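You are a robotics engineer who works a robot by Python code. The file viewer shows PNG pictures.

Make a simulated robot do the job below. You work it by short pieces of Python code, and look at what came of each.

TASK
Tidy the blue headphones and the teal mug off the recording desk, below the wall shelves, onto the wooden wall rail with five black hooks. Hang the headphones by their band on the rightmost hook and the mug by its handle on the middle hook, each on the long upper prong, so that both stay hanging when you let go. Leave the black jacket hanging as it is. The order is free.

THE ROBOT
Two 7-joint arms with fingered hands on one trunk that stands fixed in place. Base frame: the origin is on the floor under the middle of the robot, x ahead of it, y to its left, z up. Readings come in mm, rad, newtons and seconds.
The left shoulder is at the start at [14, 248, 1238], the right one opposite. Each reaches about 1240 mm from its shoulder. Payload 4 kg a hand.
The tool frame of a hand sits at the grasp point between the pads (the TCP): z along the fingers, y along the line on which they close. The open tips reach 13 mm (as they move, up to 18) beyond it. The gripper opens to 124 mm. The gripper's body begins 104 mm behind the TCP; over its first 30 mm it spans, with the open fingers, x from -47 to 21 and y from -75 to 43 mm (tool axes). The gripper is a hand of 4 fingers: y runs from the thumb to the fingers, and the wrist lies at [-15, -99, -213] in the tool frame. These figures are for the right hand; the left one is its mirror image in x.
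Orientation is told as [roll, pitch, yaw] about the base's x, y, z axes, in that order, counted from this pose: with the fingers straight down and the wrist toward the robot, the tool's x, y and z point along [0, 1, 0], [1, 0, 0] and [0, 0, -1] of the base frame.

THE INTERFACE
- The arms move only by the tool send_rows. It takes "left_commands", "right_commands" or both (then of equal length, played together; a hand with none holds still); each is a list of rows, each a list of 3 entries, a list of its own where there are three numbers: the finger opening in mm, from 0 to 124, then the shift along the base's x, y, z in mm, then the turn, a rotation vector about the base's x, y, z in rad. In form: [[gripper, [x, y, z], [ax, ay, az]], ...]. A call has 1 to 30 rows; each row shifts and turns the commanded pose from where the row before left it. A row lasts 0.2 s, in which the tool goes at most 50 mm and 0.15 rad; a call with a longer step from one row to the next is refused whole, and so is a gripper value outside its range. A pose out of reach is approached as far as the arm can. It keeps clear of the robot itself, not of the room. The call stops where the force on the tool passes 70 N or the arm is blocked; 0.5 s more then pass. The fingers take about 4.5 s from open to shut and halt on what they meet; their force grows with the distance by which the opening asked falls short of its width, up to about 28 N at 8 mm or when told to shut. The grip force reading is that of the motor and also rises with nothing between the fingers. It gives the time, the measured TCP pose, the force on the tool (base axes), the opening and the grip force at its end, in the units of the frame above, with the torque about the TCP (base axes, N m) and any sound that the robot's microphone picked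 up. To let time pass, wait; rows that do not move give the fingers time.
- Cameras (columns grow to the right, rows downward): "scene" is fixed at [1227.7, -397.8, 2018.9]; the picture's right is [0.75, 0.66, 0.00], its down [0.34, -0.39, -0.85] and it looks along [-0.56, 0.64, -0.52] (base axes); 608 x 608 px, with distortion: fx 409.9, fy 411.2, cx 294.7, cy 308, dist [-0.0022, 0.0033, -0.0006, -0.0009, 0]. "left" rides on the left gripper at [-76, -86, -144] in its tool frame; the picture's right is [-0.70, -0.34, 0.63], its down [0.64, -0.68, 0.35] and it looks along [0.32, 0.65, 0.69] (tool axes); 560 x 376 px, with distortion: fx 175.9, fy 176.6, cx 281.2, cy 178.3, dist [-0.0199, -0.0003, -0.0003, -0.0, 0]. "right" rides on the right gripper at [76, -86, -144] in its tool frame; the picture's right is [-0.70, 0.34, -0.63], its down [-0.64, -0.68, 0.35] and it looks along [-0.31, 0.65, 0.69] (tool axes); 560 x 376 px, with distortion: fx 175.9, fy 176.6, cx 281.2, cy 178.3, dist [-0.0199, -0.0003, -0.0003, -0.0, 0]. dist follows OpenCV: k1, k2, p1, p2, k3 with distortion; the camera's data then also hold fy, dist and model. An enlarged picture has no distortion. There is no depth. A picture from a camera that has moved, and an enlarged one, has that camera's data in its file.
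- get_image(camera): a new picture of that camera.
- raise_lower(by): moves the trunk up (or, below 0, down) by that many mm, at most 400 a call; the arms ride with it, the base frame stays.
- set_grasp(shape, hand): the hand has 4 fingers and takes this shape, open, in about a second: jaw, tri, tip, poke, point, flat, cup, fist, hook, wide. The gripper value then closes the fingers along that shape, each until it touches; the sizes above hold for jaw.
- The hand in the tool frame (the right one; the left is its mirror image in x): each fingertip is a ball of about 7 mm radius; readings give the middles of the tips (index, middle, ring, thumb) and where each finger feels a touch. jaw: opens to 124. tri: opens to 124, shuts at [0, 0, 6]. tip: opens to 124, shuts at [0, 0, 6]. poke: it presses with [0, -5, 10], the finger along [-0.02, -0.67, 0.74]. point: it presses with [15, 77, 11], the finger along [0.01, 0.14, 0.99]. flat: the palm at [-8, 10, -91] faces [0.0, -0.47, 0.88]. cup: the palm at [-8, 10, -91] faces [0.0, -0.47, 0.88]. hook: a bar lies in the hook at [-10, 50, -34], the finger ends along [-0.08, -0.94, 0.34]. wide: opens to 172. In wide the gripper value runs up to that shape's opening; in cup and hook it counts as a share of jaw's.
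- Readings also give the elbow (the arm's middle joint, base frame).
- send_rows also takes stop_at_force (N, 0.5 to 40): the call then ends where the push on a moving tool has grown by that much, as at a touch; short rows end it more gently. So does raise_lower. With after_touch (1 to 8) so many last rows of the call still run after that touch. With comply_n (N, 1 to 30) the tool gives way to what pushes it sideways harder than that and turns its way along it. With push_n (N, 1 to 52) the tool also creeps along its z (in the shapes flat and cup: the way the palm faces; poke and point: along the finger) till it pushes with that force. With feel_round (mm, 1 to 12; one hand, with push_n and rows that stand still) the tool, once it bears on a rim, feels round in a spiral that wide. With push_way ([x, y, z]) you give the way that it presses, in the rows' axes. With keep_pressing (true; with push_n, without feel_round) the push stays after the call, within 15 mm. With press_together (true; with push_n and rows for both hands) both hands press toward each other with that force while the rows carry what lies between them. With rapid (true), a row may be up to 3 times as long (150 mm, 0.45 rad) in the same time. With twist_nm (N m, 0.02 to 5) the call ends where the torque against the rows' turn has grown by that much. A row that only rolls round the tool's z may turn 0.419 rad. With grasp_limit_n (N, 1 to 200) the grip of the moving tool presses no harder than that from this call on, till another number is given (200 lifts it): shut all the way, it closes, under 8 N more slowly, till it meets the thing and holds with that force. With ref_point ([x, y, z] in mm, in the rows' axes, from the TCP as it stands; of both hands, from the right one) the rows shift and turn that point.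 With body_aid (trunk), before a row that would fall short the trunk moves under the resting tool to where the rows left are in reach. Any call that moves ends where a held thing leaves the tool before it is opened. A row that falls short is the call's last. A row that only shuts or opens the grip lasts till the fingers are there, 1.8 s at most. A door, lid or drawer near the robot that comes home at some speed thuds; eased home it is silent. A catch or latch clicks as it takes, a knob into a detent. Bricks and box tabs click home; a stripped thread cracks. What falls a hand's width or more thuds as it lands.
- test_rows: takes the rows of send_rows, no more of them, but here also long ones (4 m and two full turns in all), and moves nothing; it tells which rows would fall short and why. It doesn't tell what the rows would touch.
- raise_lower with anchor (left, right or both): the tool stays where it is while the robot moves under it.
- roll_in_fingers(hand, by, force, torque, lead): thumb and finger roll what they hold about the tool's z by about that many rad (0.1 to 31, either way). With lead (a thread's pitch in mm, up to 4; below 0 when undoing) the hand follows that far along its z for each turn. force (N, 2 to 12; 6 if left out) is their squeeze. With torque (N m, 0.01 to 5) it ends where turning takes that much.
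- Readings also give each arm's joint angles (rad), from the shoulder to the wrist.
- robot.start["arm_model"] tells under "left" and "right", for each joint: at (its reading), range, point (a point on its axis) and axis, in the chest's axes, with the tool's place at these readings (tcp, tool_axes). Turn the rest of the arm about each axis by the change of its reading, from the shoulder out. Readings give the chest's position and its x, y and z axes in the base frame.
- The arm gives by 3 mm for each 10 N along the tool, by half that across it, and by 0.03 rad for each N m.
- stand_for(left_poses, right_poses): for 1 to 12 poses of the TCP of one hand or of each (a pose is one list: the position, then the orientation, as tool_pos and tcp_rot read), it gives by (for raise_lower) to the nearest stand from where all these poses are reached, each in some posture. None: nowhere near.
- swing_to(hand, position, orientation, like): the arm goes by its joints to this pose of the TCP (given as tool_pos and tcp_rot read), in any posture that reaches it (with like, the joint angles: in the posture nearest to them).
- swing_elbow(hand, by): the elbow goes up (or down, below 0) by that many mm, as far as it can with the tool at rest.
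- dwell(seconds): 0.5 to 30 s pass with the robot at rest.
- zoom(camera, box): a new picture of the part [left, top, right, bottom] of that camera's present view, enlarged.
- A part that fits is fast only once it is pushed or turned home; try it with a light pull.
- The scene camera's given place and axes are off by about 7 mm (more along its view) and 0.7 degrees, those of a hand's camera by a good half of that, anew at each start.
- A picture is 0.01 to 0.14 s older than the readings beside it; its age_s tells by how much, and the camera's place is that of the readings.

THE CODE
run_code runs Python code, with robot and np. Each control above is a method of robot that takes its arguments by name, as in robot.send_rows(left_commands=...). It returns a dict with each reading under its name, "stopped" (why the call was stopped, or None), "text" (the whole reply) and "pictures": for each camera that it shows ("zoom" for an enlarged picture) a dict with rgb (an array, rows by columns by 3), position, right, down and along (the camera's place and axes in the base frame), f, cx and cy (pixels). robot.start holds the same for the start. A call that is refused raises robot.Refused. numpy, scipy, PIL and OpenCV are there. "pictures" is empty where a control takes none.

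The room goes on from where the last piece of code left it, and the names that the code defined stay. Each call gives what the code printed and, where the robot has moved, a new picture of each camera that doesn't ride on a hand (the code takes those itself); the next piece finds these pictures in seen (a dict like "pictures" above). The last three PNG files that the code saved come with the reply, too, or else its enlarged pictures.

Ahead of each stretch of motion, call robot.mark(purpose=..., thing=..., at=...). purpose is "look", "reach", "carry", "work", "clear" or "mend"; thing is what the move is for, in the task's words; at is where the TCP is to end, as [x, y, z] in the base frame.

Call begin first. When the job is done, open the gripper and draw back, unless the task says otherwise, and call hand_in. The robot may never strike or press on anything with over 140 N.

Request:
begin()

```text
The code runs in /workdir/runs/start0.
clock: 0.0
left_tool_pos: [837.1, 249.2, 1599.2]
left_tcp_rot: [-0.001, 0.001, -0.001]
left_ft_force: [-0.1, -0.5, 0.6]
left_torque: [0.0, 0.01, 0.0]
left_width: 123.6
left_gripper_force: 0.1
left_shape: jaw
left_fingertips: [[-7.8, 69.1, 5.2], [8.7, 69.1, 4.5], [26.0, 70.0, 0.5], [-0.5, -69.0, 0.8]]
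left_joint angles: [2.025, 0.405, -0.99, 0.953, 1.108, -1.843, 0.426]
left_elbow: [452.4, 426.7, 1461.8]
right_tool_pos: [536.5, 17.1, 1861.7]
right_tcp_rot: [-0.002, 0.001, 0.0]
right_ft_force: [-0.6, 0.2, -0.7]
right_torque: [0.0, -0.01, 0.01]
right_width: 123.8
right_gripper_force: 0.0
right_shape: jaw
right_fingertips: [[8.3, 68.4, 5.0], [-8.8, 68.9, 5.2], [-25.5, 69.9, 0.4], [0.0, -68.5, 1.0]]
right_joint angles: [2.641, 0.056, -1.377, 0.665, 1.665, -2.014, 0.67]
right_elbow: [269.0, -238.3, 1691.8]
trunk travel left (down, up): [-394.0, 84.0]
chest position: [-21.1, 2.0, 1235.7]
chest axes: [[0.9997, 0.0002, -0.0229], [-0.0002, 1.0, -0.0017], [0.0229, 0.0017, 0.9997]]
at 0 s; pictures: scene
```

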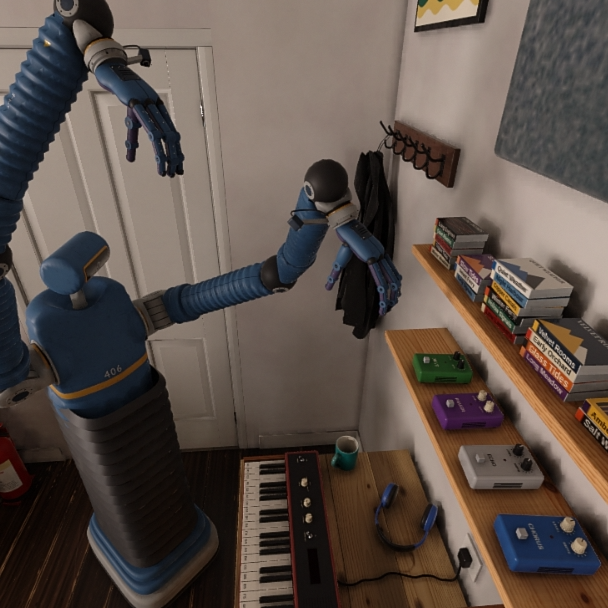

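```python
from PIL import Image
import json
print(robot.start.keys())
print(json.dumps(robot.start['arm_model'],default=str)[:5000])
def save(p,name,s=1):
    im=Image.fromarray(np.asarray(p['rgb']).astype(np.uint8))
    if s!=1: im=im.resize((int(im.width*s),int(im.height*s)),Image.LANCZOS)
    im.save(name)
def info(p): return {k:v for k,v in p.items() if k!='rgb'}
Z={}
for n,b in dict(rail=[370,105,470,205],mug=[310,420,380,490],hp=[360,470,450,560]).items():
    r=robot.zoom(camera='scene',box=b); Z[n]=r['pictures']['zoom']; save(Z[n],n+'.png'); print(info(Z[n]),Z[n]['rgb'].shape)
print(info(robot.start['pictures']['scene']))
```

```text
dict_keys(['stopped', 'text', 'clock', 'left_tool_pos', 'left_tcp_rot', 'left_ft_force', 'left_torque', 'left_width', 'left_gripper_force', 'left_shape', 'left_fingertips', 'left_joint angles', 'left_elbow', 'right_tool_pos', 'right_tcp_rot', 'right_ft_force', 'right_torque', 'right_width', 'right_gripper_force', 'right_shape', 'right_fingertips', 'right_joint angles', 'right_elbow', 'trunk travel left (down, up)', 'chest position', 'chest axes', 'pictures', 'arm_model'])
{"left": {"at": [2.02476, 0.40509, -0.98925, 0.95295, 1.10846, -1.84254, 0.42551], "range": [[-1.15192, 2.96706], [-0.40143, 2.56563], [-2.56563, 2.56563], [0.03491, 2.51327], [-2.86234, 2.86234], [-2.00713, 2.00713], [-3.00197, 3.00197]], "point": [[34.1, 160.6, 2.2], [34.1, 245.9, 2.4], [162.7, 307.3, 66.0], [464.5, 422.4, 237.6], [567.8, 389.2, 352.3], [737.5, 259.0, 598.9], [771.7, 259.1, 555.9]], "axis": [[0.0, -1.0, -0.0017], [-0.4428, -0.0016, 0.8966], [-0.824, -0.3935, -0.4076], [0.5642, -0.5037, -0.6542], [-0.5199, 0.3989, -0.7554], [-0.3225, -0.9105, -0.2588], [-0.6225, -0.002, 0.7826]], "slides": [false, false, false, false, false, false, false], "tcp":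 [842.1, 244.5, 388.3], "tool_axes": [[-0.0006, 1.0, 0.002], [0.9997, 0.0006, 0.0262], [0.0262, 0.0021, -0.9997]]}, "right": {"at": [2.63999, 0.0555, -1.37724, 0.66462, 1.66504, -2.01446, 0.67038], "range": [[-1.15192, 2.96706], [-0.40143, 2.56563], [-2.56563, 2.56563], [0.03491, 2.51327], [-2.86234, 2.86234], [-2.00713, 2.00713], [-3.00197, 3.00197]], "point": [[34.1, -164.9, 1.7], [34.1, -250.2, 1.5], [108.4, -259.1, 138.4], [276.4, -244.0, 463.1], [335.3, -187.6, 598.3], [428.7, -5.0, 852.2], [463.0, -4.9, 809.2]], "axis": [[0.0, -1.0, -0.0017], [0.8791, 0.0008, -0.4767], [0.476, -0.057, 0.8776], [-0.8677, -0.193, 0.4581], [0.2863, 0.5593, 0.778], [0.4861, -0.7845, 0.385], [0.6228, 0.0019, -0.7824]], "slides": [false, false, false, false, false, false, false], "tcp": [533.4, 10.5, 641.7], "tool_axes": [[0.0, 1.0, 0.0024], [0.9996, 0.0, 0.0265], [0.0265, 0.0024, -0.9996]]}}
{'position': array([1227.7, -397.8, 2018.9]), 'right': array([0.7527, 0.6584, 0.    ]), 'down': array([ 0.3439, -0.3932, -0.8527]), 'along': array([-0.5614,  0.6418, -0.5224]), 'f': 2488.6, 'cx': -457.8, 'cy': 1229.8, 'age_s': 0.047} (608, 608, 3)
{'position': array([1227.7, -397.8, 2018.9]), 'right': array([0.7527, 0.6584, 0.    ]), 'down': array([ 0.3439, -0.3932, -0.8527]), 'along': array([-0.5614,  0.6418, -0.5224]), 'f': 3553.8, 'cx': -133.1, 'cy': -968.1, 'age_s': 0.047} (608, 608, 3)
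{'position': array([1227.7, -397.8, 2018.9]), 'right': array([0.7527, 0.6584, 0.    ]), 'down': array([ 0.3439, -0.3932, -0.8527]), 'along': array([-0.5614,  0.6418, -0.5224]), 'f': 2759.8, 'cx': -440.8, 'cy': -1087.8, 'age_s': 0.047} (608, 608, 3)
{'position': array([1227.7, -397.8, 2018.9]), 'right': array([0.7527, 0.6584, 0.    ]), 'down': array([ 0.3439, -0.3932, -0.8527]), 'along': array([-0.5614,  0.6418, -0.5224]), 'f': 409.9, 'cx': 294.7, 'cy': 308.0, 'fy': 411.2, 'dist': array([-0.0022,  0.0033, -0.0006, -0.0009,  0.    ]), 'model': 'radial', 'age_s': 0.047}
at 0 s; pictures: rail.png, mug.png, hp.png
```

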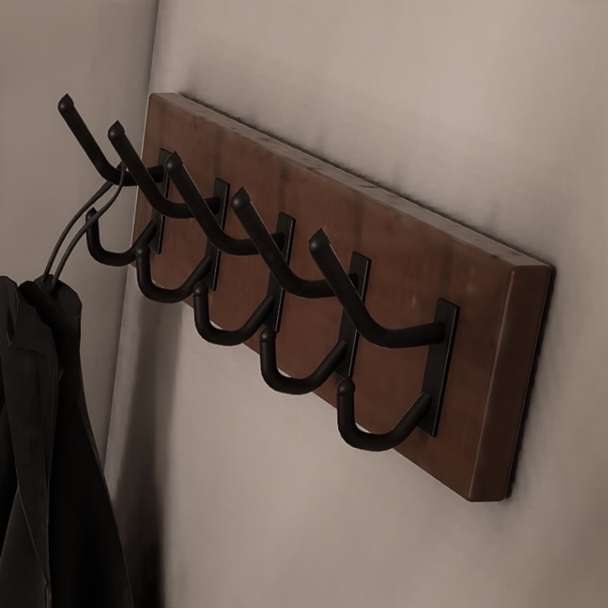

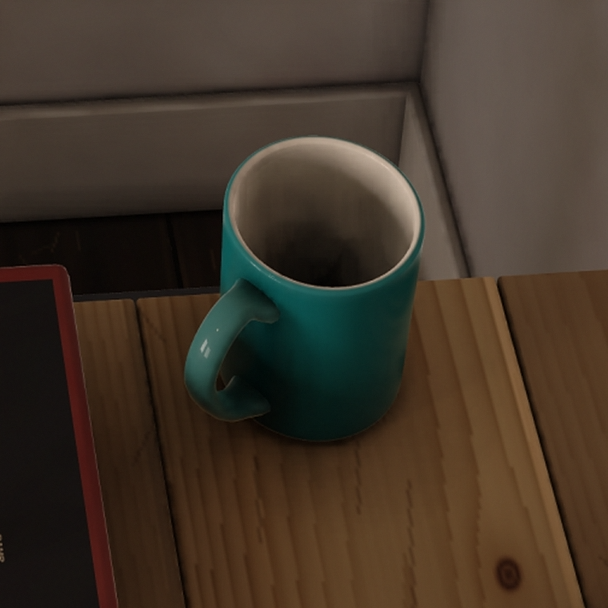

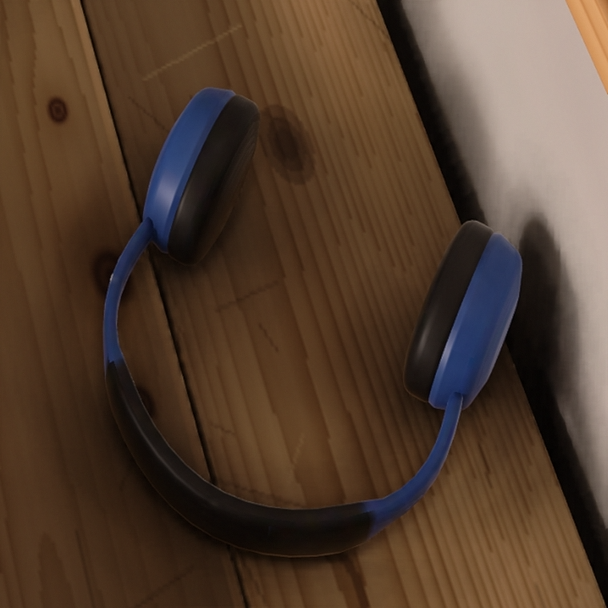

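```python
S0=robot.start['pictures']['scene']
L0=robot.get_image(camera='left')['pictures']['left'];R0=robot.get_image(camera='right')['pictures']['right']
save(L0,'l.png',2);save(R0,'r.png',2);save(S0,'s.png',2)
print(info(L0),info(R0))
```

```text
{'position': array([ 753.2,  172.4, 1743.9]), 'right': array([-0.3371, -0.6967, -0.6333]), 'down': array([-0.6826,  0.6442, -0.3452]), 'along': array([ 0.6484,  0.3159, -0.6927]), 'f': 175.9, 'cx': 281.2, 'cy': 178.3, 'fy': 176.6, 'dist': array([-0.0199, -0.0003, -0.0003, -0.    ,  0.    ]), 'model': 'radial', 'age_s': 0.051} {'position': array([ 450.2,   93.4, 2004.5]), 'right': array([ 0.3367, -0.6961,  0.6341]), 'down': array([-0.6832, -0.644 , -0.3442]), 'along': array([ 0.648 , -0.3173, -0.6924]), 'f': 175.9, 'cx': 281.2, 'cy': 178.3, 'fy': 176.6, 'dist': array([-0.0199, -0.0003, -0.0003, -0.    ,  0.    ]), 'model': 'radial', 'age_s': 0.022}
at 0 s; pictures: l.png, r.png, s.png
```

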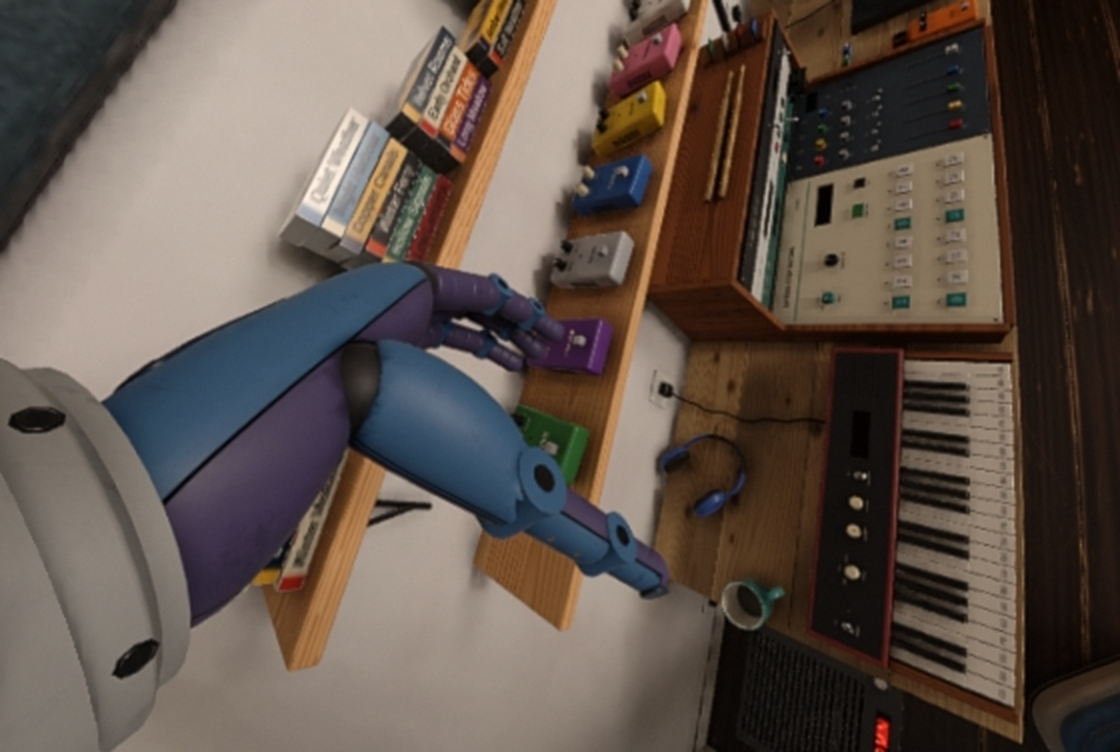

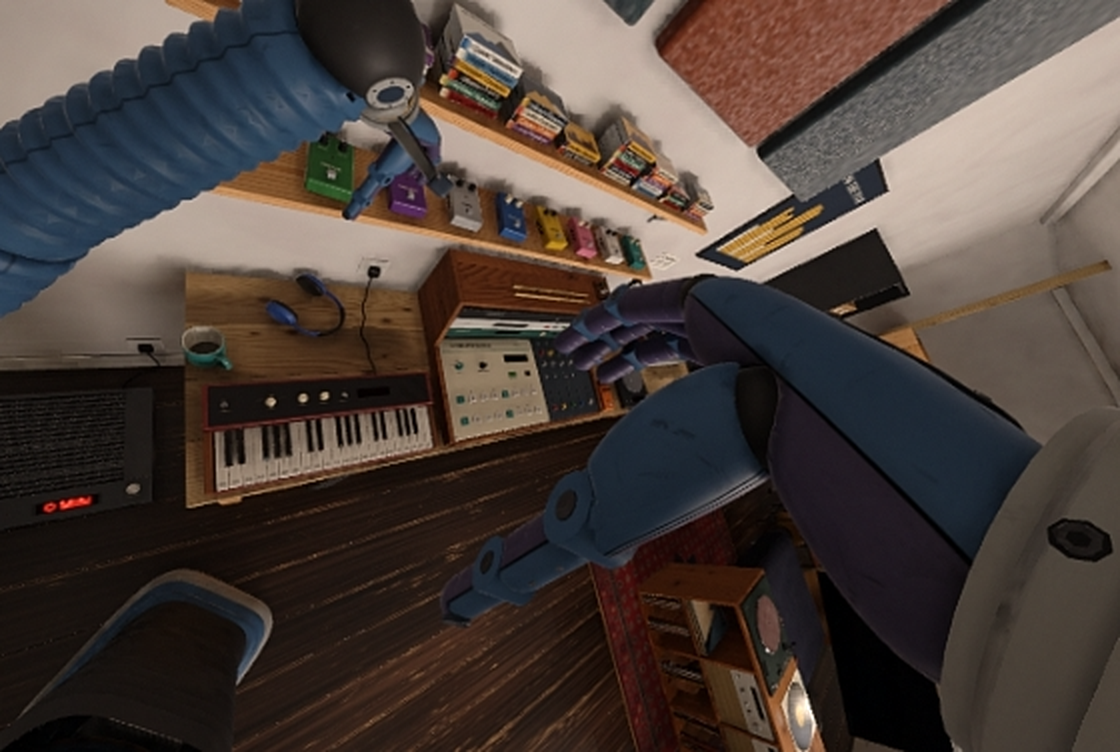

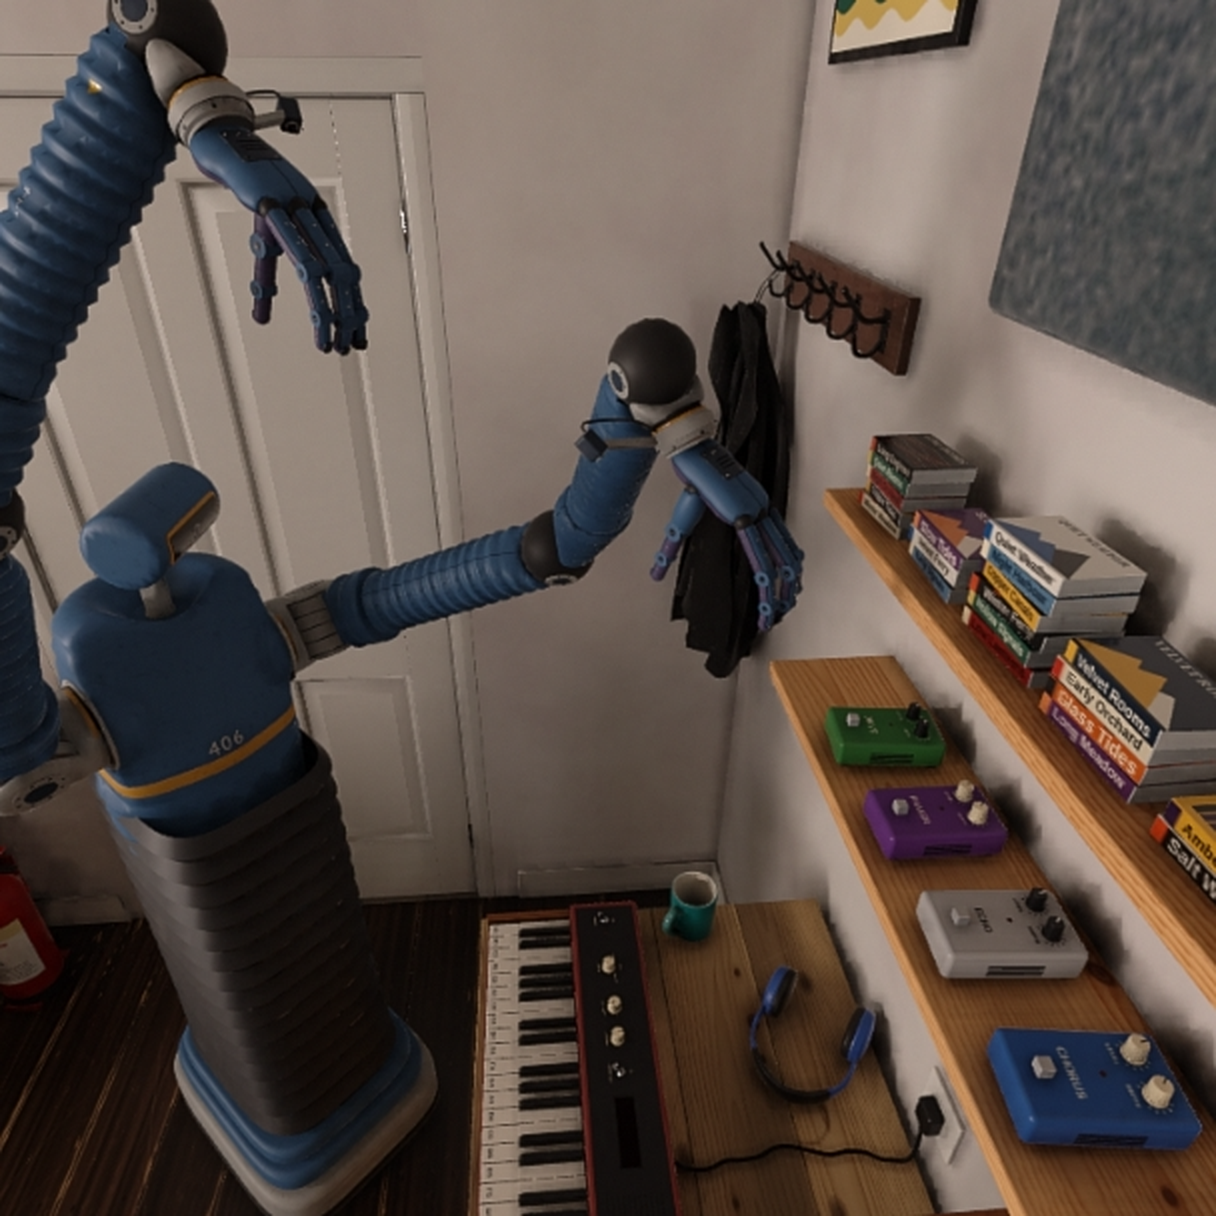

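```python
import cv2
def zoom(cam,box,name,gain=1.0):
    p=robot.zoom(camera=cam,box=list(box))['pictures']['zoom']; Z[name]=p
    im=np.asarray(p['rgb']).astype(float)/255
    im=(im**(1/gain)*255).clip(0,255).astype(np.uint8)
    Image.fromarray(im).save(name+'.png'); return p
def ray(p,u,v):
    fy=p.get('fy',p['f'])
    if 'dist' in p:
        K=np.array([[p['f'],0,p['cx']],[0,fy,p['cy']],[0,0,1.]])
        x,y=cv2.undistortPoints(np.array([[[u,v]]],float),K,np.array(p['dist'],float))[0,0]
    else: x,y=(u-p['cx'])/p['f'],(v-p['cy'])/fy
    d=np.array(p['along'])+x*np.array(p['right'])+y*np.array(p['down'])
    return np.array(p['position'],float),d/np.linalg.norm(d)
def proj(p,X):
    X=np.atleast_2d(X)-np.array(p['position'])
    z=X@np.array(p['along']);x=X@np.array(p['right'])/z;y=X@np.array(p['down'])/z
    if 'dist' in p:
        k1,k2,p1,p2,k3=p['dist'];r2=x*x+y*y;g=1+k1*r2+k2*r2**2+k3*r2**3
        x,y=x*g+2*p1*x*y+p2*(r2+2*x*x),y*g+p1*(r2+2*y*y)+2*p2*x*y
    return np.c_[x*p['f']+p['cx'],y*p.get('fy',p['f'])+p['cy']]
def tri(*obs):
    A=np.zeros((3,3));b=np.zeros(3);rs=[ray(*o) for o in obs]
    for o,d in rs:
        M=np.eye(3)-np.outer(d,d);A+=M;b+=M@o
    X=np.linalg.solve(A,b)
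    return X.round(1),[round(float(np.linalg.norm(np.cross(X-o,d))),1) for o,d in rs]
def onz(p,u,v,z):
    o,d=ray(p,u,v);return (o+d*(z-o[2])/d[2]).round(1)
zoom('left',[315,195,445,325],'l_desk',1.4)
zoom('right',[80,115,200,215],'r_desk',1.4)
zoom('scene',[280,420,468,608],'s_desk',1.4)
for n in ['l_desk','r_desk','s_desk']: print(Z[n]['rgb'].shape)
```

```text
(375, 560, 3)
(375, 560, 3)
(608, 608, 3)
at 0 s; pictures: l_desk.png, r_desk.png, s_desk.png
```

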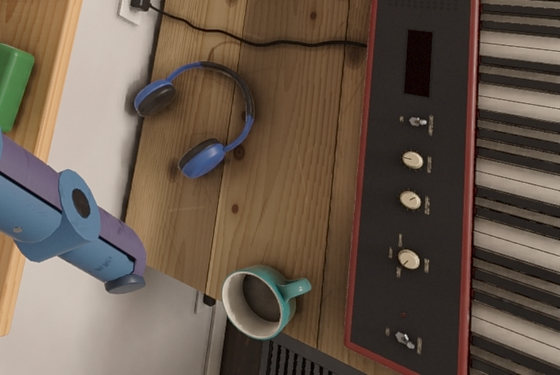

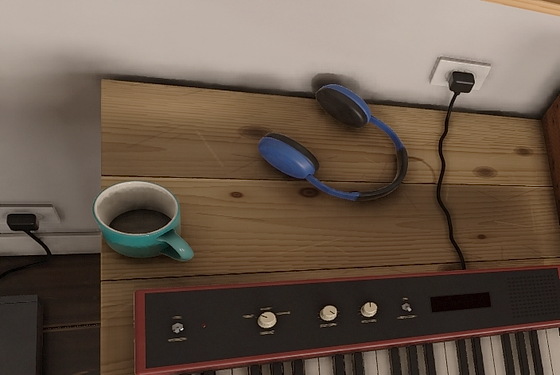

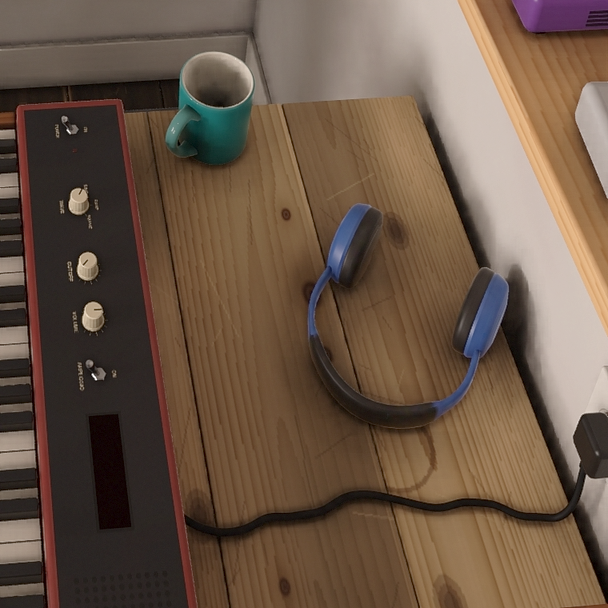

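```python
l,r,s=Z['l_desk'],Z['r_desk'],Z['s_desk']
P=dict(
knot=[(l,235,209),(r,236,194.5),(s,286,214)],
knot2=[(l,313,16),(r,481,237),(s,285,587)],
mugrim=[(l,252,305),(r,136,208),(s,217.5,80)],
kbcorner=[(l,345,345),(r,135,291),(s,122,100)],
knob1=[(l,409,260),(r,266,320),(s,79,196)],
knob3=[(l,412,160),(r,369,309),(s,94,311)],
deskcorner=[(r,102,80),(s,414,97)],
cupLjoin=[(l,226,149),(r,309,178),(s,329,270)],
cupRjoin=[(l,168,80),(r,369,117),(s,477,353)],
padL=[(l,249,113),(r,358,195),(s,312,335)],
padR=[(l,201,63),(r,401,147),(s,438,410)],
shelf1=[(L0,568/2,630/2),(S0,771/2,661/2)],
shelf1w=[(L0,476/2,563/2),(S0,893/2,656/2)],
shelf2=[(L0,289/2,669/2),(S0,825/2,490/2)],
)
for k,v in P.items(): print(k,*tri(*v))
zoom('left',[345,283,405,323],'l_mug',1.8)
zoom('right',[75,155,135,195],'r_mug',1.8)
zoom('left',[315,212,387,260],'l_hp',1.5)
```

```text
knot [847.9 431.3 772.9] [11.1, 8.0, 7.8]
knot2 [1034.2  131.8  774.6] [10.1, 8.7, 5.5]
mugrim [731.8 461.6 863.4] [9.8, 7.1, 7.9]
kbcorner [655.6 390.2 833.2] [10.1, 6.9, 6.7]
knob1 [705.  257.1 852. ] [10.1, 7.3, 6.2]
knob3 [792.8 173.  853.8] [9.4, 7.4, 5.5]
deskcorner [870.4 663.5 766. ] [4.4, 4.4]
cupLjoin [923.2 380.4 808.7] [11.7, 8.9, 5.4]
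cupRjoin [1070.6  398.3  811.8] [12.4, 10.8, 6.1]
padL [947.6 313.  811.4] [14.1, 11.0, 7.9]
padR [1066.   331.   803.5] [11.2, 10.3, 5.3]
shelf1 [ 794.6  487.8 1362.7] [1.4, 1.4]
shelf1w [ 919.8  611.5 1365.9] [3.2, 3.2]
shelf2 [ 822.5  510.9 1623.9] [4.0, 4.0]
at 0 s; pictures: l_mug.png, r_mug.png, l_hp.png
```

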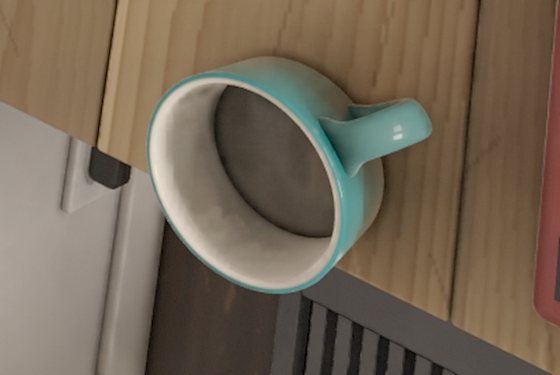

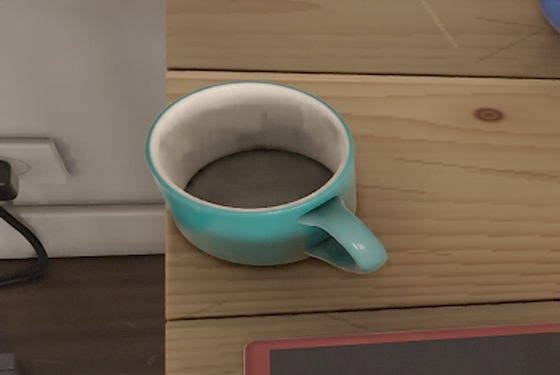

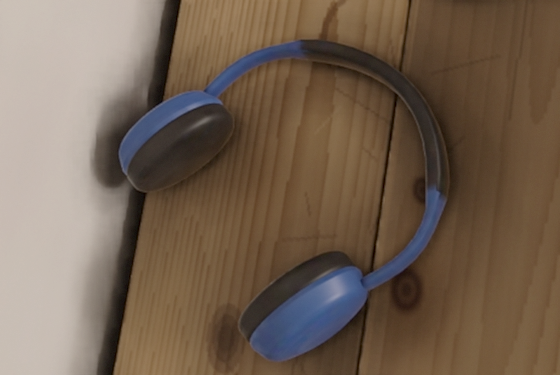

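```python
from scipy.spatial.transform import Rotation as Rot
from PIL import ImageDraw
RB=np.array([[0,1,0],[1,0,0],[0,0,-1.]]).T
def Rof(rpy): return Rot.from_euler('xyz',rpy).as_matrix()@RB
def rpyof(R): return Rot.from_matrix(R@RB.T).as_euler('xyz')
def pose(st,h): return np.array(st[h+'_tool_pos'],float),Rof(st[h+'_tcp_rot'])
st=robot.start
def tips(st,h):
    p,R=pose(st,h);return p+np.array(st[h+'_fingertips'])@R.T
def show(p,name,pts=None,gain=1.4,s=1,rad=2,lines=None):
    im=np.asarray(p['rgb']).astype(float)/255
    im=Image.fromarray((im**(1/gain)*255).clip(0,255).astype(np.uint8))
    if s!=1: im=im.resize((int(im.width*s),int(im.height*s)),Image.LANCZOS)
    d=ImageDraw.Draw(im)
    if pts is not None:
        for u,v in (proj(p,pts)+.5)*s-.5: d.ellipse([u-rad,v-rad,u+rad,v+rad],outline=(255,255,0))
    if lines is not None:
        for L in lines:
            L=np.array(L)
            if ((L-p['position'])@p['along']).min()<10: continue
            d.line([tuple(q) for q in (proj(p,L)+.5)*s-.5],fill=(0,255,0))
    im.save(name+'.png')
for h in ['left','right']:
    T=tips(st,h);c=proj(S0,T).mean(0);print(T,c)
    zoom('scene',[int(c[0]-55),int(c[1]-60),int(c[0]+45),int(c[1]+40)],'s_'+h)
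    show(Z['s_'+h],'s_'+h,T,1.8)
show(L0,'l',tips(st,'left'),s=2)
```

```text
[[ 906.18693351  241.32571304 1593.93870521]
 [ 906.2041177   257.82639586 1594.62220452]
 [ 907.12540348  275.12947457 1598.60400053]
 [ 768.0987687   248.76820125 1598.46950079]] [374.83553048 299.00367811]
[[ 604.89494921   25.38998341 1856.61501253]
 [ 605.39478316    8.28961761 1856.44871299]
 [ 606.39961605   -8.400749   1861.28110095]
 [ 467.99903425   17.098      1860.76850249]] [166.02301917 164.32828618]
at 0 s; pictures: s_left.png, s_right.png, l.png
```

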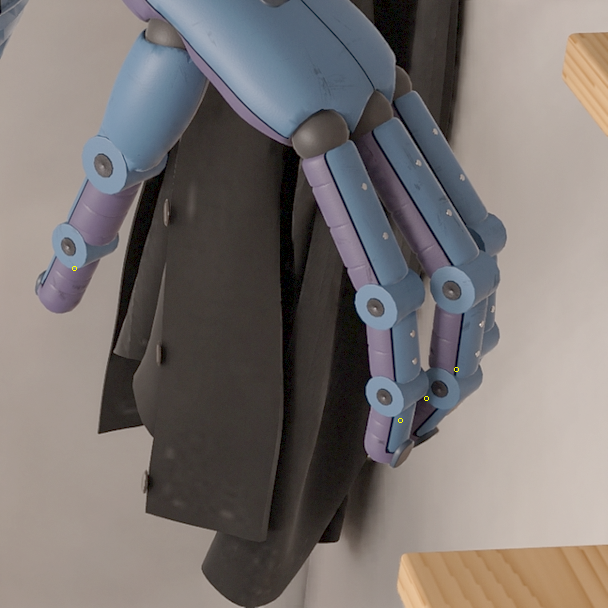

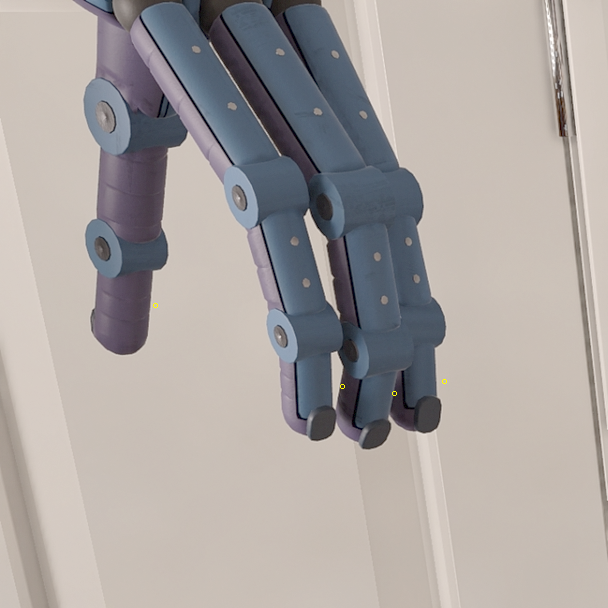

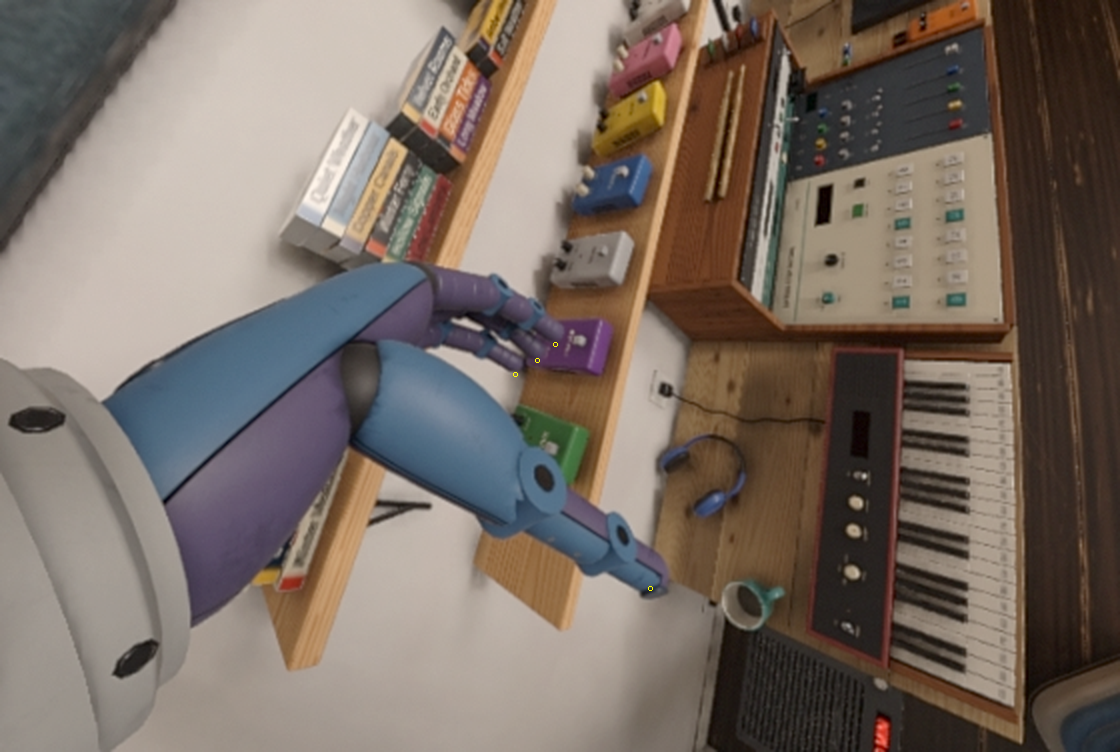

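```python
zoom('left',[190,150,430,311],'l_tips');show(Z['l_tips'],'l_tips',tips(st,'left'),1.8,s=2)
zoom('right',[150,160,390,321],'r_tips');show(Z['r_tips'],'r_tips',tips(st,'right'),1.8,s=2)
zoom('scene',[380,310,608,538],'s_ped');show(Z['s_ped'],'s_ped',None,1.3,s=2)
```

```text
at 0 s; pictures: l_tips.png, r_tips.png, s_ped.png
```

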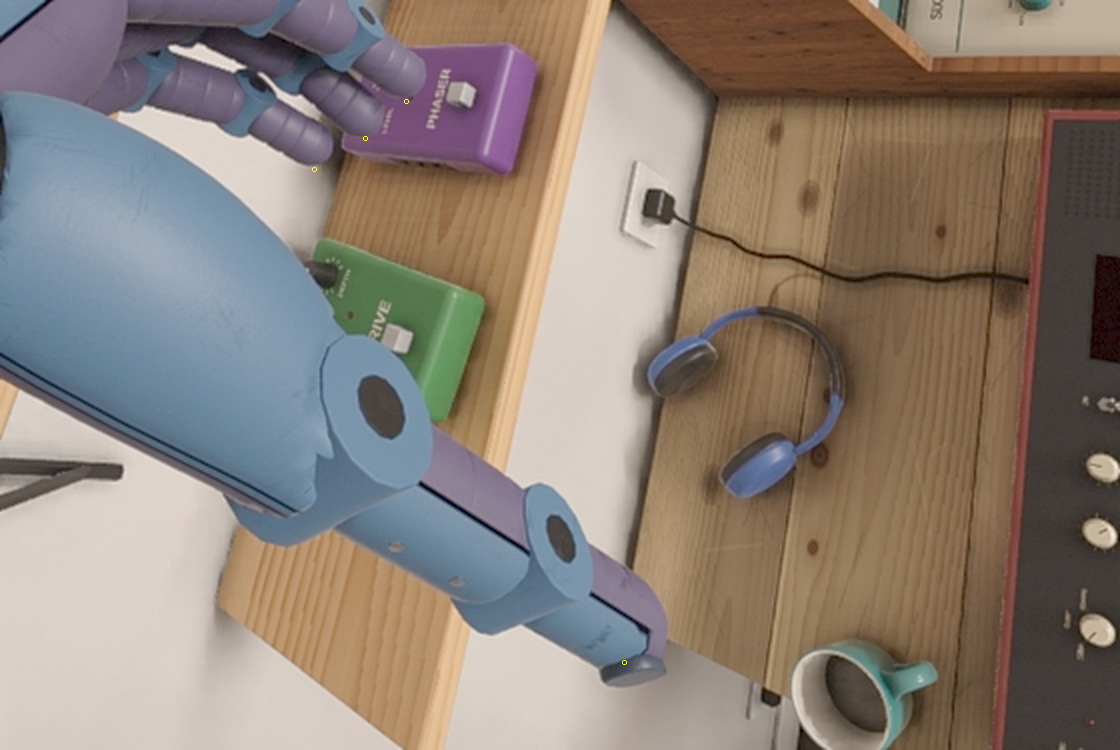

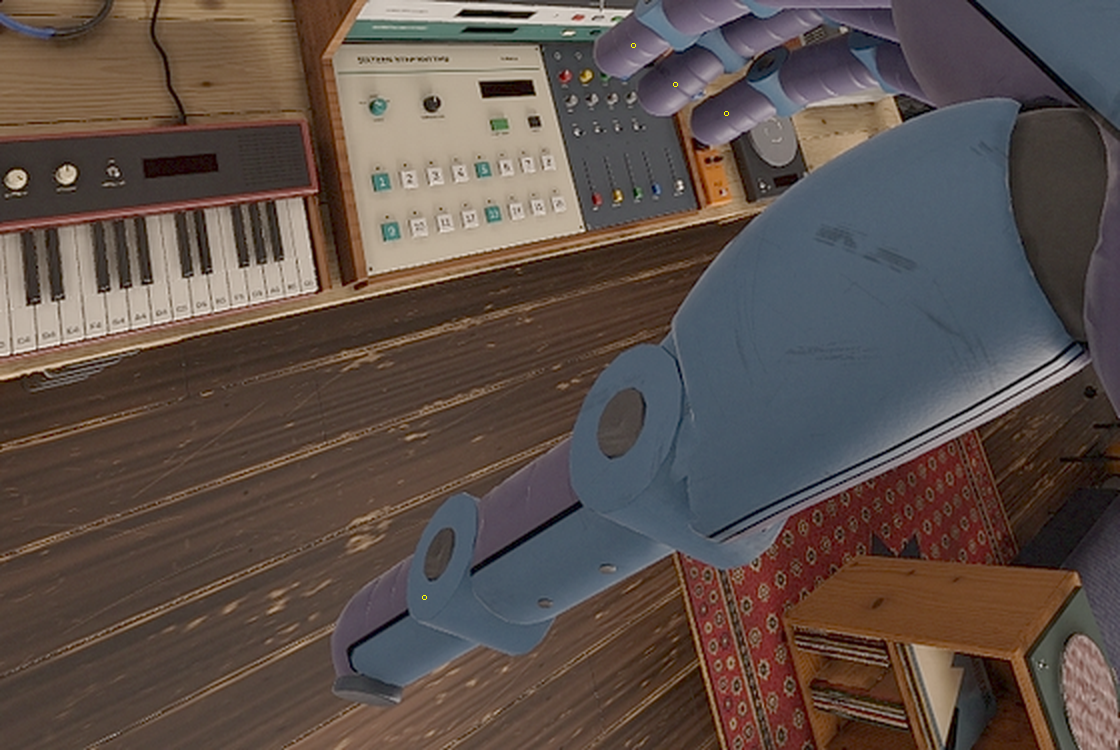

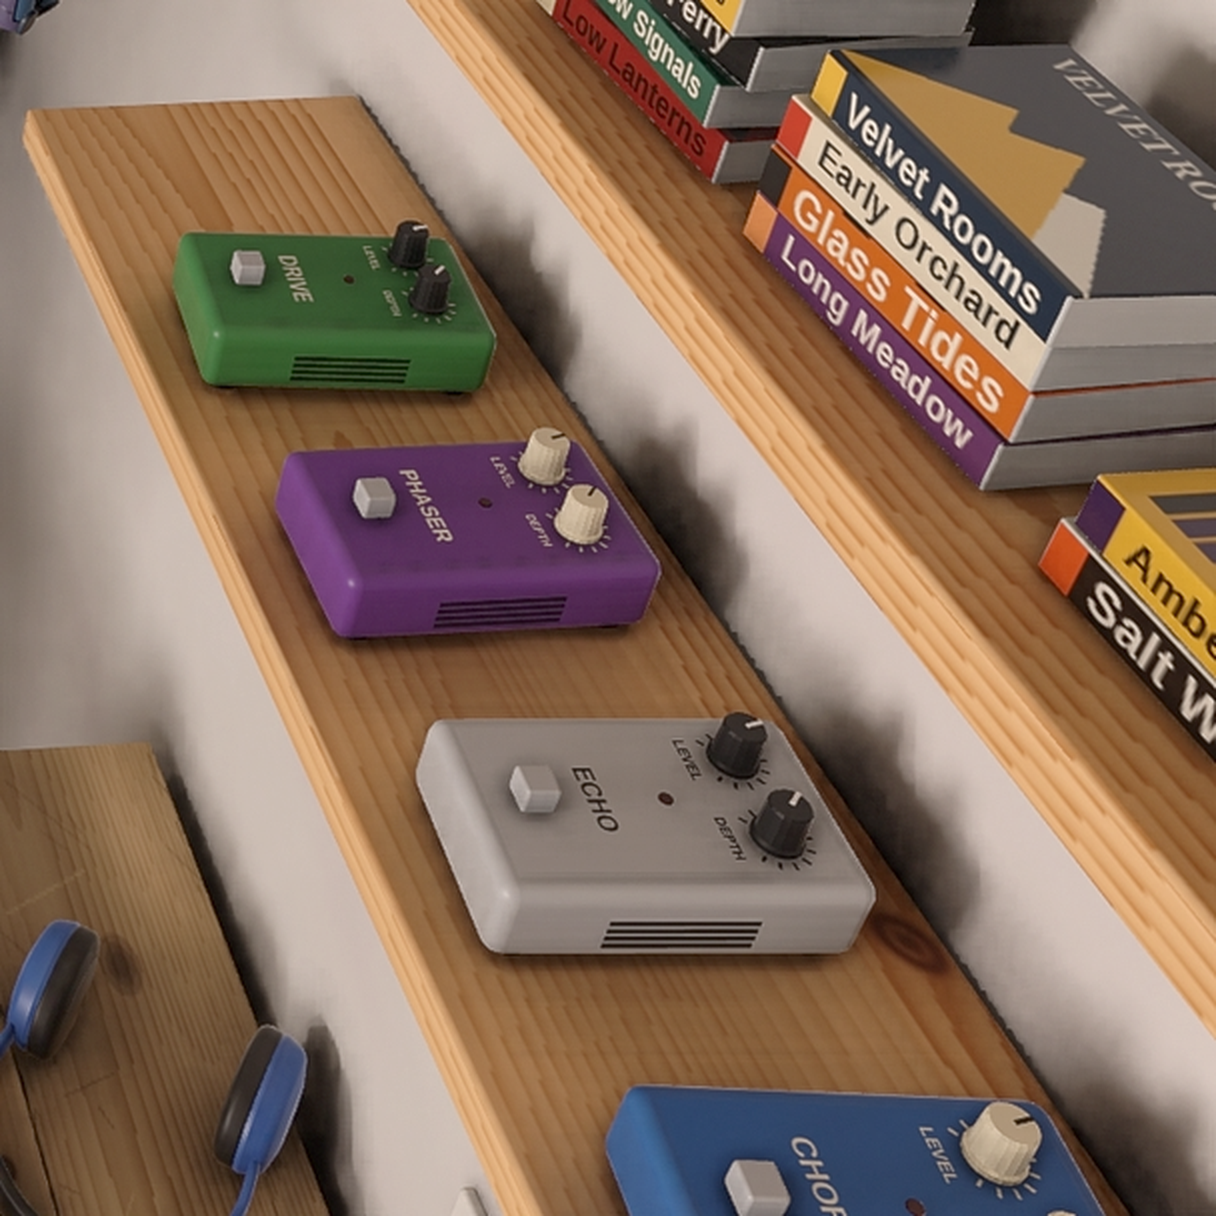

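```python
zoom('left',[205,70,395,198],'l_ped');show(Z['l_ped'],'l_ped',None,1.5,s=2)
zoom('right',[140,50,275,140],'r_ped');show(Z['r_ped'],'r_ped',None,1.5,s=2)
```

```text
at 0 s; pictures: l_ped.png, r_ped.png
```

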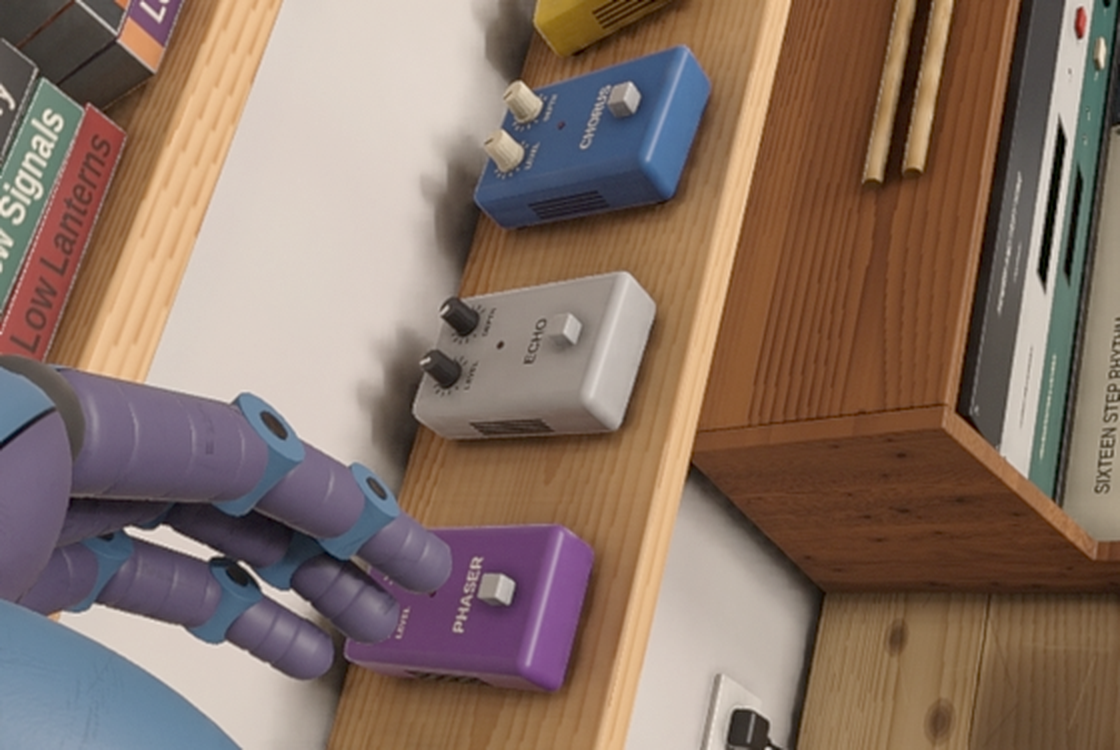

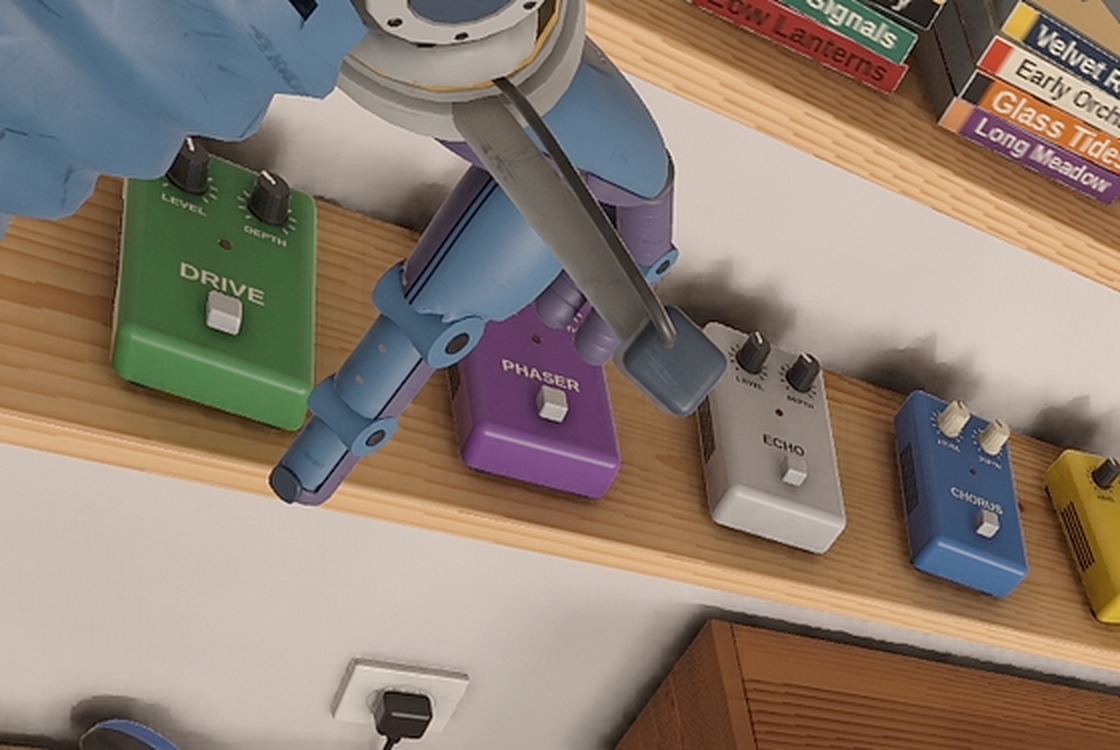

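```python
from scipy.optimize import least_squares
Z['S0']=S0;Z['L0']=L0;Z['R0']=R0
def camof(n):
    if n in('rail','mug','hp'): return 'scene'
    return {'s':'scene','l':'left','r':'right'}[n[0].lower()]
CAL={c:np.zeros(6) for c in ['scene','left','right']}
def C(n,cal=None):
    p=dict(Z[n]);c=(cal or CAL)[camof(n)]
    M=np.array([p['right'],p['down'],p['along']]).T
    p['position']=np.array(p['position'])+M@c[:3]
    M=M@Rot.from_rotvec(c[3:]).as_matrix()
    p['right'],p['down'],p['along']=M.T
    return p
def h(n,u,v): return (n,(u+.5)/2-.5,(v+.5)/2-.5)
def T(*obs): return tri(*[(C(n),u,v) for n,u,v in obs])
TL,TR=tips(st,'left'),tips(st,'right')
KN=[(TL[3],('s_left',58,291)),(TL[0],('s_left',386,443)),(TR[3],('s_right',121,329)),(TR[2],('s_right',308,410)),(TR[1],('s_right',362,419)),(TR[0],('s_right',415,406)),
(TL[0],h('l_tips',401,74)),(TL[1],h('l_tips',360,112)),(TL[2],h('l_tips',309,142)),(TL[3],h('l_tips',622,629)),
(TR[0],h('r_tips',619,54)),(TR[1],h('r_tips',662,93)),(TR[2],h('r_tips',714,123)),(TR[3],h('r_tips',379,640)),(TL[3],h('r_ped',306,476))]
OB=dict(
knot=[('l_desk',235,209),('r_desk',236,194.5),('s_desk',286,214),('mug',508,573),('r_mug',488,115)],
knot2=[('l_desk',313,16),('r_desk',481,237),('s_desk',285,587)],
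knot3=[('l_hp',407,290),('r_desk',309,192.5),('hp',110,273)],
kbcorner=[('l_desk',345,345),('r_desk',135,291),('s_desk',122,100)],
cupLjoin=[('l_hp',365,283),('r_desk',309,178),('hp',150,224)],
cupRjoin=[('l_hp',212,93),('r_desk',369,117),('hp',456,399)],
ledG=[h('s_ped',348,279),h('l_tips',350,315),h('r_ped',225,244)],
ledP=[h('s_ped',485,502),h('r_ped',536,339)],
ledE=[h('s_ped',666,798),h('l_ped',500,345),h('r_ped',779,412)],
ledB=[h('s_ped',914,1206),h('l_ped',561,125),h('r_ped',973,471)],
btnP=[h('s_ped',374,490),h('l_ped',494,588),h('r_ped',551,399)],
)
def bundle(verbose=True):
    global CAL,PTS
    keys=list(OB);X0=np.array([T(*OB[k])[0] for k in keys])
    cams=['scene','left','right']
    def res(x):
        cal={c:x[6*i:6*i+6]*[1,1,1,.001,.001,.001] for i,c in enumerate(cams)};out=[]
        for c in cams:
            sg=np.array([5,5,8,.008,.008,.008])*(1 if c=='scene' else .6);out+=list(cal[c]/sg)
        cc={}
        def e(X,o,smm):
            n,u,v=o
            if n not in cc: cc[n]=C(n,cal)
            p=cc[n];d=(X-p['position'])@p['along']
            return list((proj(p,X)[0]-[u,v])/np.hypot(1.0,smm*p['f']/d))
        for X,o in KN: out+=e(X,o,1.0)
        for i,k in enumerate(keys):
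            for o in OB[k]: out+=e(x[18+3*i:21+3*i],o,1.0)
        return np.array(out)
    sol=least_squares(res,np.r_[np.zeros(18),X0.ravel()],loss='soft_l1')
    CAL={c:sol.x[6*i:6*i+6]*[1,1,1,.001,.001,.001] for i,c in enumerate(cams)}
    PTS={k:sol.x[18+3*i:21+3*i] for i,k in enumerate(keys)}
    if verbose:
        for c in cams: print(c,CAL[c].round(4))
        print('rms',np.sqrt((sol.fun**2).mean()),abs(sol.fun).max())
        for k in keys: print(k,*T(*OB[k]))
np.set_printoptions(suppress=True,linewidth=160,precision=3)
bundle()
```

```text
scene [ 4.035 -8.243  6.463  0.     0.003  0.005]
left [ 0.499  5.024  1.901 -0.011  0.003 -0.001]
right [ 4.627 -2.546  7.612 -0.002 -0.002 -0.   ]
rms 0.5355701217203942 2.3776356438033712
knot [843.3 429.3 786.8] [0.6, 0.5, 0.5, 0.6, 0.1]
knot2 [1028.   134.7  783.5] [0.7, 0.5, 0.4]
knot3 [909.6 370.1 788.4] [0.6, 0.2, 0.6]
kbcorner [654.6 387.1 852.1] [0.8, 0.7, 0.9]
cupLjoin [918.4 381.8 820.1] [1.2, 2.7, 1.6]
cupRjoin [1064.1  399.1  819.1] [1.6, 1.1, 0.6]
ledG [ 992.8  427.2 1400.4] [0.2, 0.3, 0.2]
ledP [1091.4  329.5 1399.8] [0.1, 0.1]
ledE [1190.8  231.2 1399.7] [0.2, 0.1, 0.1]
ledB [1289.6  132.3 1399.8] [0.3, 0.1, 0.3]
btnP [1057.8  297.9 1408.3] [0.1, 0.7, 0.6]
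at 0 s; pictures: none, as the robot has not moved
```

```python
th=np.radians(45.1)
N=np.array([np.cos(th),np.sin(th),0]);A=np.array([np.sin(th),-np.cos(th),0]);UP=np.array([0,0,1.])
W=np.array([A,N,UP])  # base->room
def rm(X): return (np.array(X)@W.T).round(1)
def bs(X): return np.array(X,float)@W
def onn(n,u,v,val,ax=N):
    o,d=ray(C(n),u,v);return o+d*(val-o@ax)/(d@ax)
for k,v in dict(shelf1=[h('L0',568,630),h('s_ped',30,111)],shelf1w=[h('l_tips',220,606),h('s_ped',358,97)],shelf2=[h('L0',289,669),h('S0',825,490)],
  deskcorner=[('r_desk',102,80),('s_desk',414,97)],rim=[('l_mug',245,182),('r_mug',250,148),('mug',324,214)],kb=OB['kbcorner'],
  cL=OB['cupLjoin'],cR=OB['cupRjoin'],padL=[('l_hp',437,192),('hp',114,358),('r_desk',358,195)],padR=[('l_hp',302,46),('hp',372,518),('r_desk',401,147)],
  rack=[h('l_ped',694,432),h('r_ped',712,622)],socket=[h('l_tips',636,161),h('r_ped',468,680)]).items():
    X,e=T(*v);print(k,X,rm(X),e)
print('scene cam',rm(C('S0')['position']))
for uv in [(358,97),(600,440),(1000,1010)]: print('wall',rm(onn(*h('s_ped',*uv),1368,UP)))
for uv in [(555,266),(508,499),(180,93)]: print('rail back',rm(onn('rail',*uv,1082)))
print('shoulders',rm([14,248,1238]),rm([14,-248,1238]),'tcp',rm(st['left_tool_pos']),rm(st['right_tool_pos']))
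zoom('scene',[375,112,460,197],'s_rail');show(Z['s_rail'],'s_rail',None,2.0,s=2)
```

```text
shelf1 [ 789.9  498.7 1359.9] [ 207.5  910.8 1359.9] [4.3, 4.3]
shelf1w [ 916.   633.8 1356.8] [ 201.5 1095.5 1356.8] [1.6, 1.6]
shelf2 [ 818.9  528.6 1620.2] [ 206.9  952.5 1620.2] [0.0, 0.0]
deskcorner [872.2 655.1 783.4] [ 155.4 1079.7  783.4] [0.4, 0.4]
rim [729.4 457.5 879.2] [193.7 838.9 879.2] [0.2, 0.3, 0.2]
kb [654.6 387.1 852.1] [190.4 736.3 852.1] [0.8, 0.7, 0.9]
cL [918.4 381.8 820.1] [381.  918.7 820.1] [1.2, 2.7, 1.6]
cR [1064.1  399.1  819.1] [ 472.  1033.8  819.1] [1.6, 1.1, 0.6]
padL [940.3 315.1 821.6] [443.6 886.9 821.6] [0.3, 0.2, 0.3]
padR [1059.1  332.   811.6] [515.9 982.8 811.6] [1.4, 0.3, 1.3]
rack [1232.3  195.5 1190.6] [ 734.9 1008.3 1190.6] [5.8, 5.8]
socket [1231.4  321.6  934.2] [ 645.2 1097.   934.2] [0.5, 0.5]
scene cam [1140.9  589.5 2022.6]
wall [ 215.2 1088.8 1368. ]
wall [ 477.7 1090.5 1368. ]
wall [ 744.6 1091.5 1368. ]
rail back [  97.3 1082.  1825.4]
rail back [  96.7 1082.  1730.2]
rail back [-431.4 1082.  1826.3]
shoulders [-165.1  185.6 1238. ] [ 185.  -165.8 1238. ] tcp [ 417.   767.4 1599.2] [ 368.   390.8 1861.7]
at 0 s; pictures: s_rail.png
```

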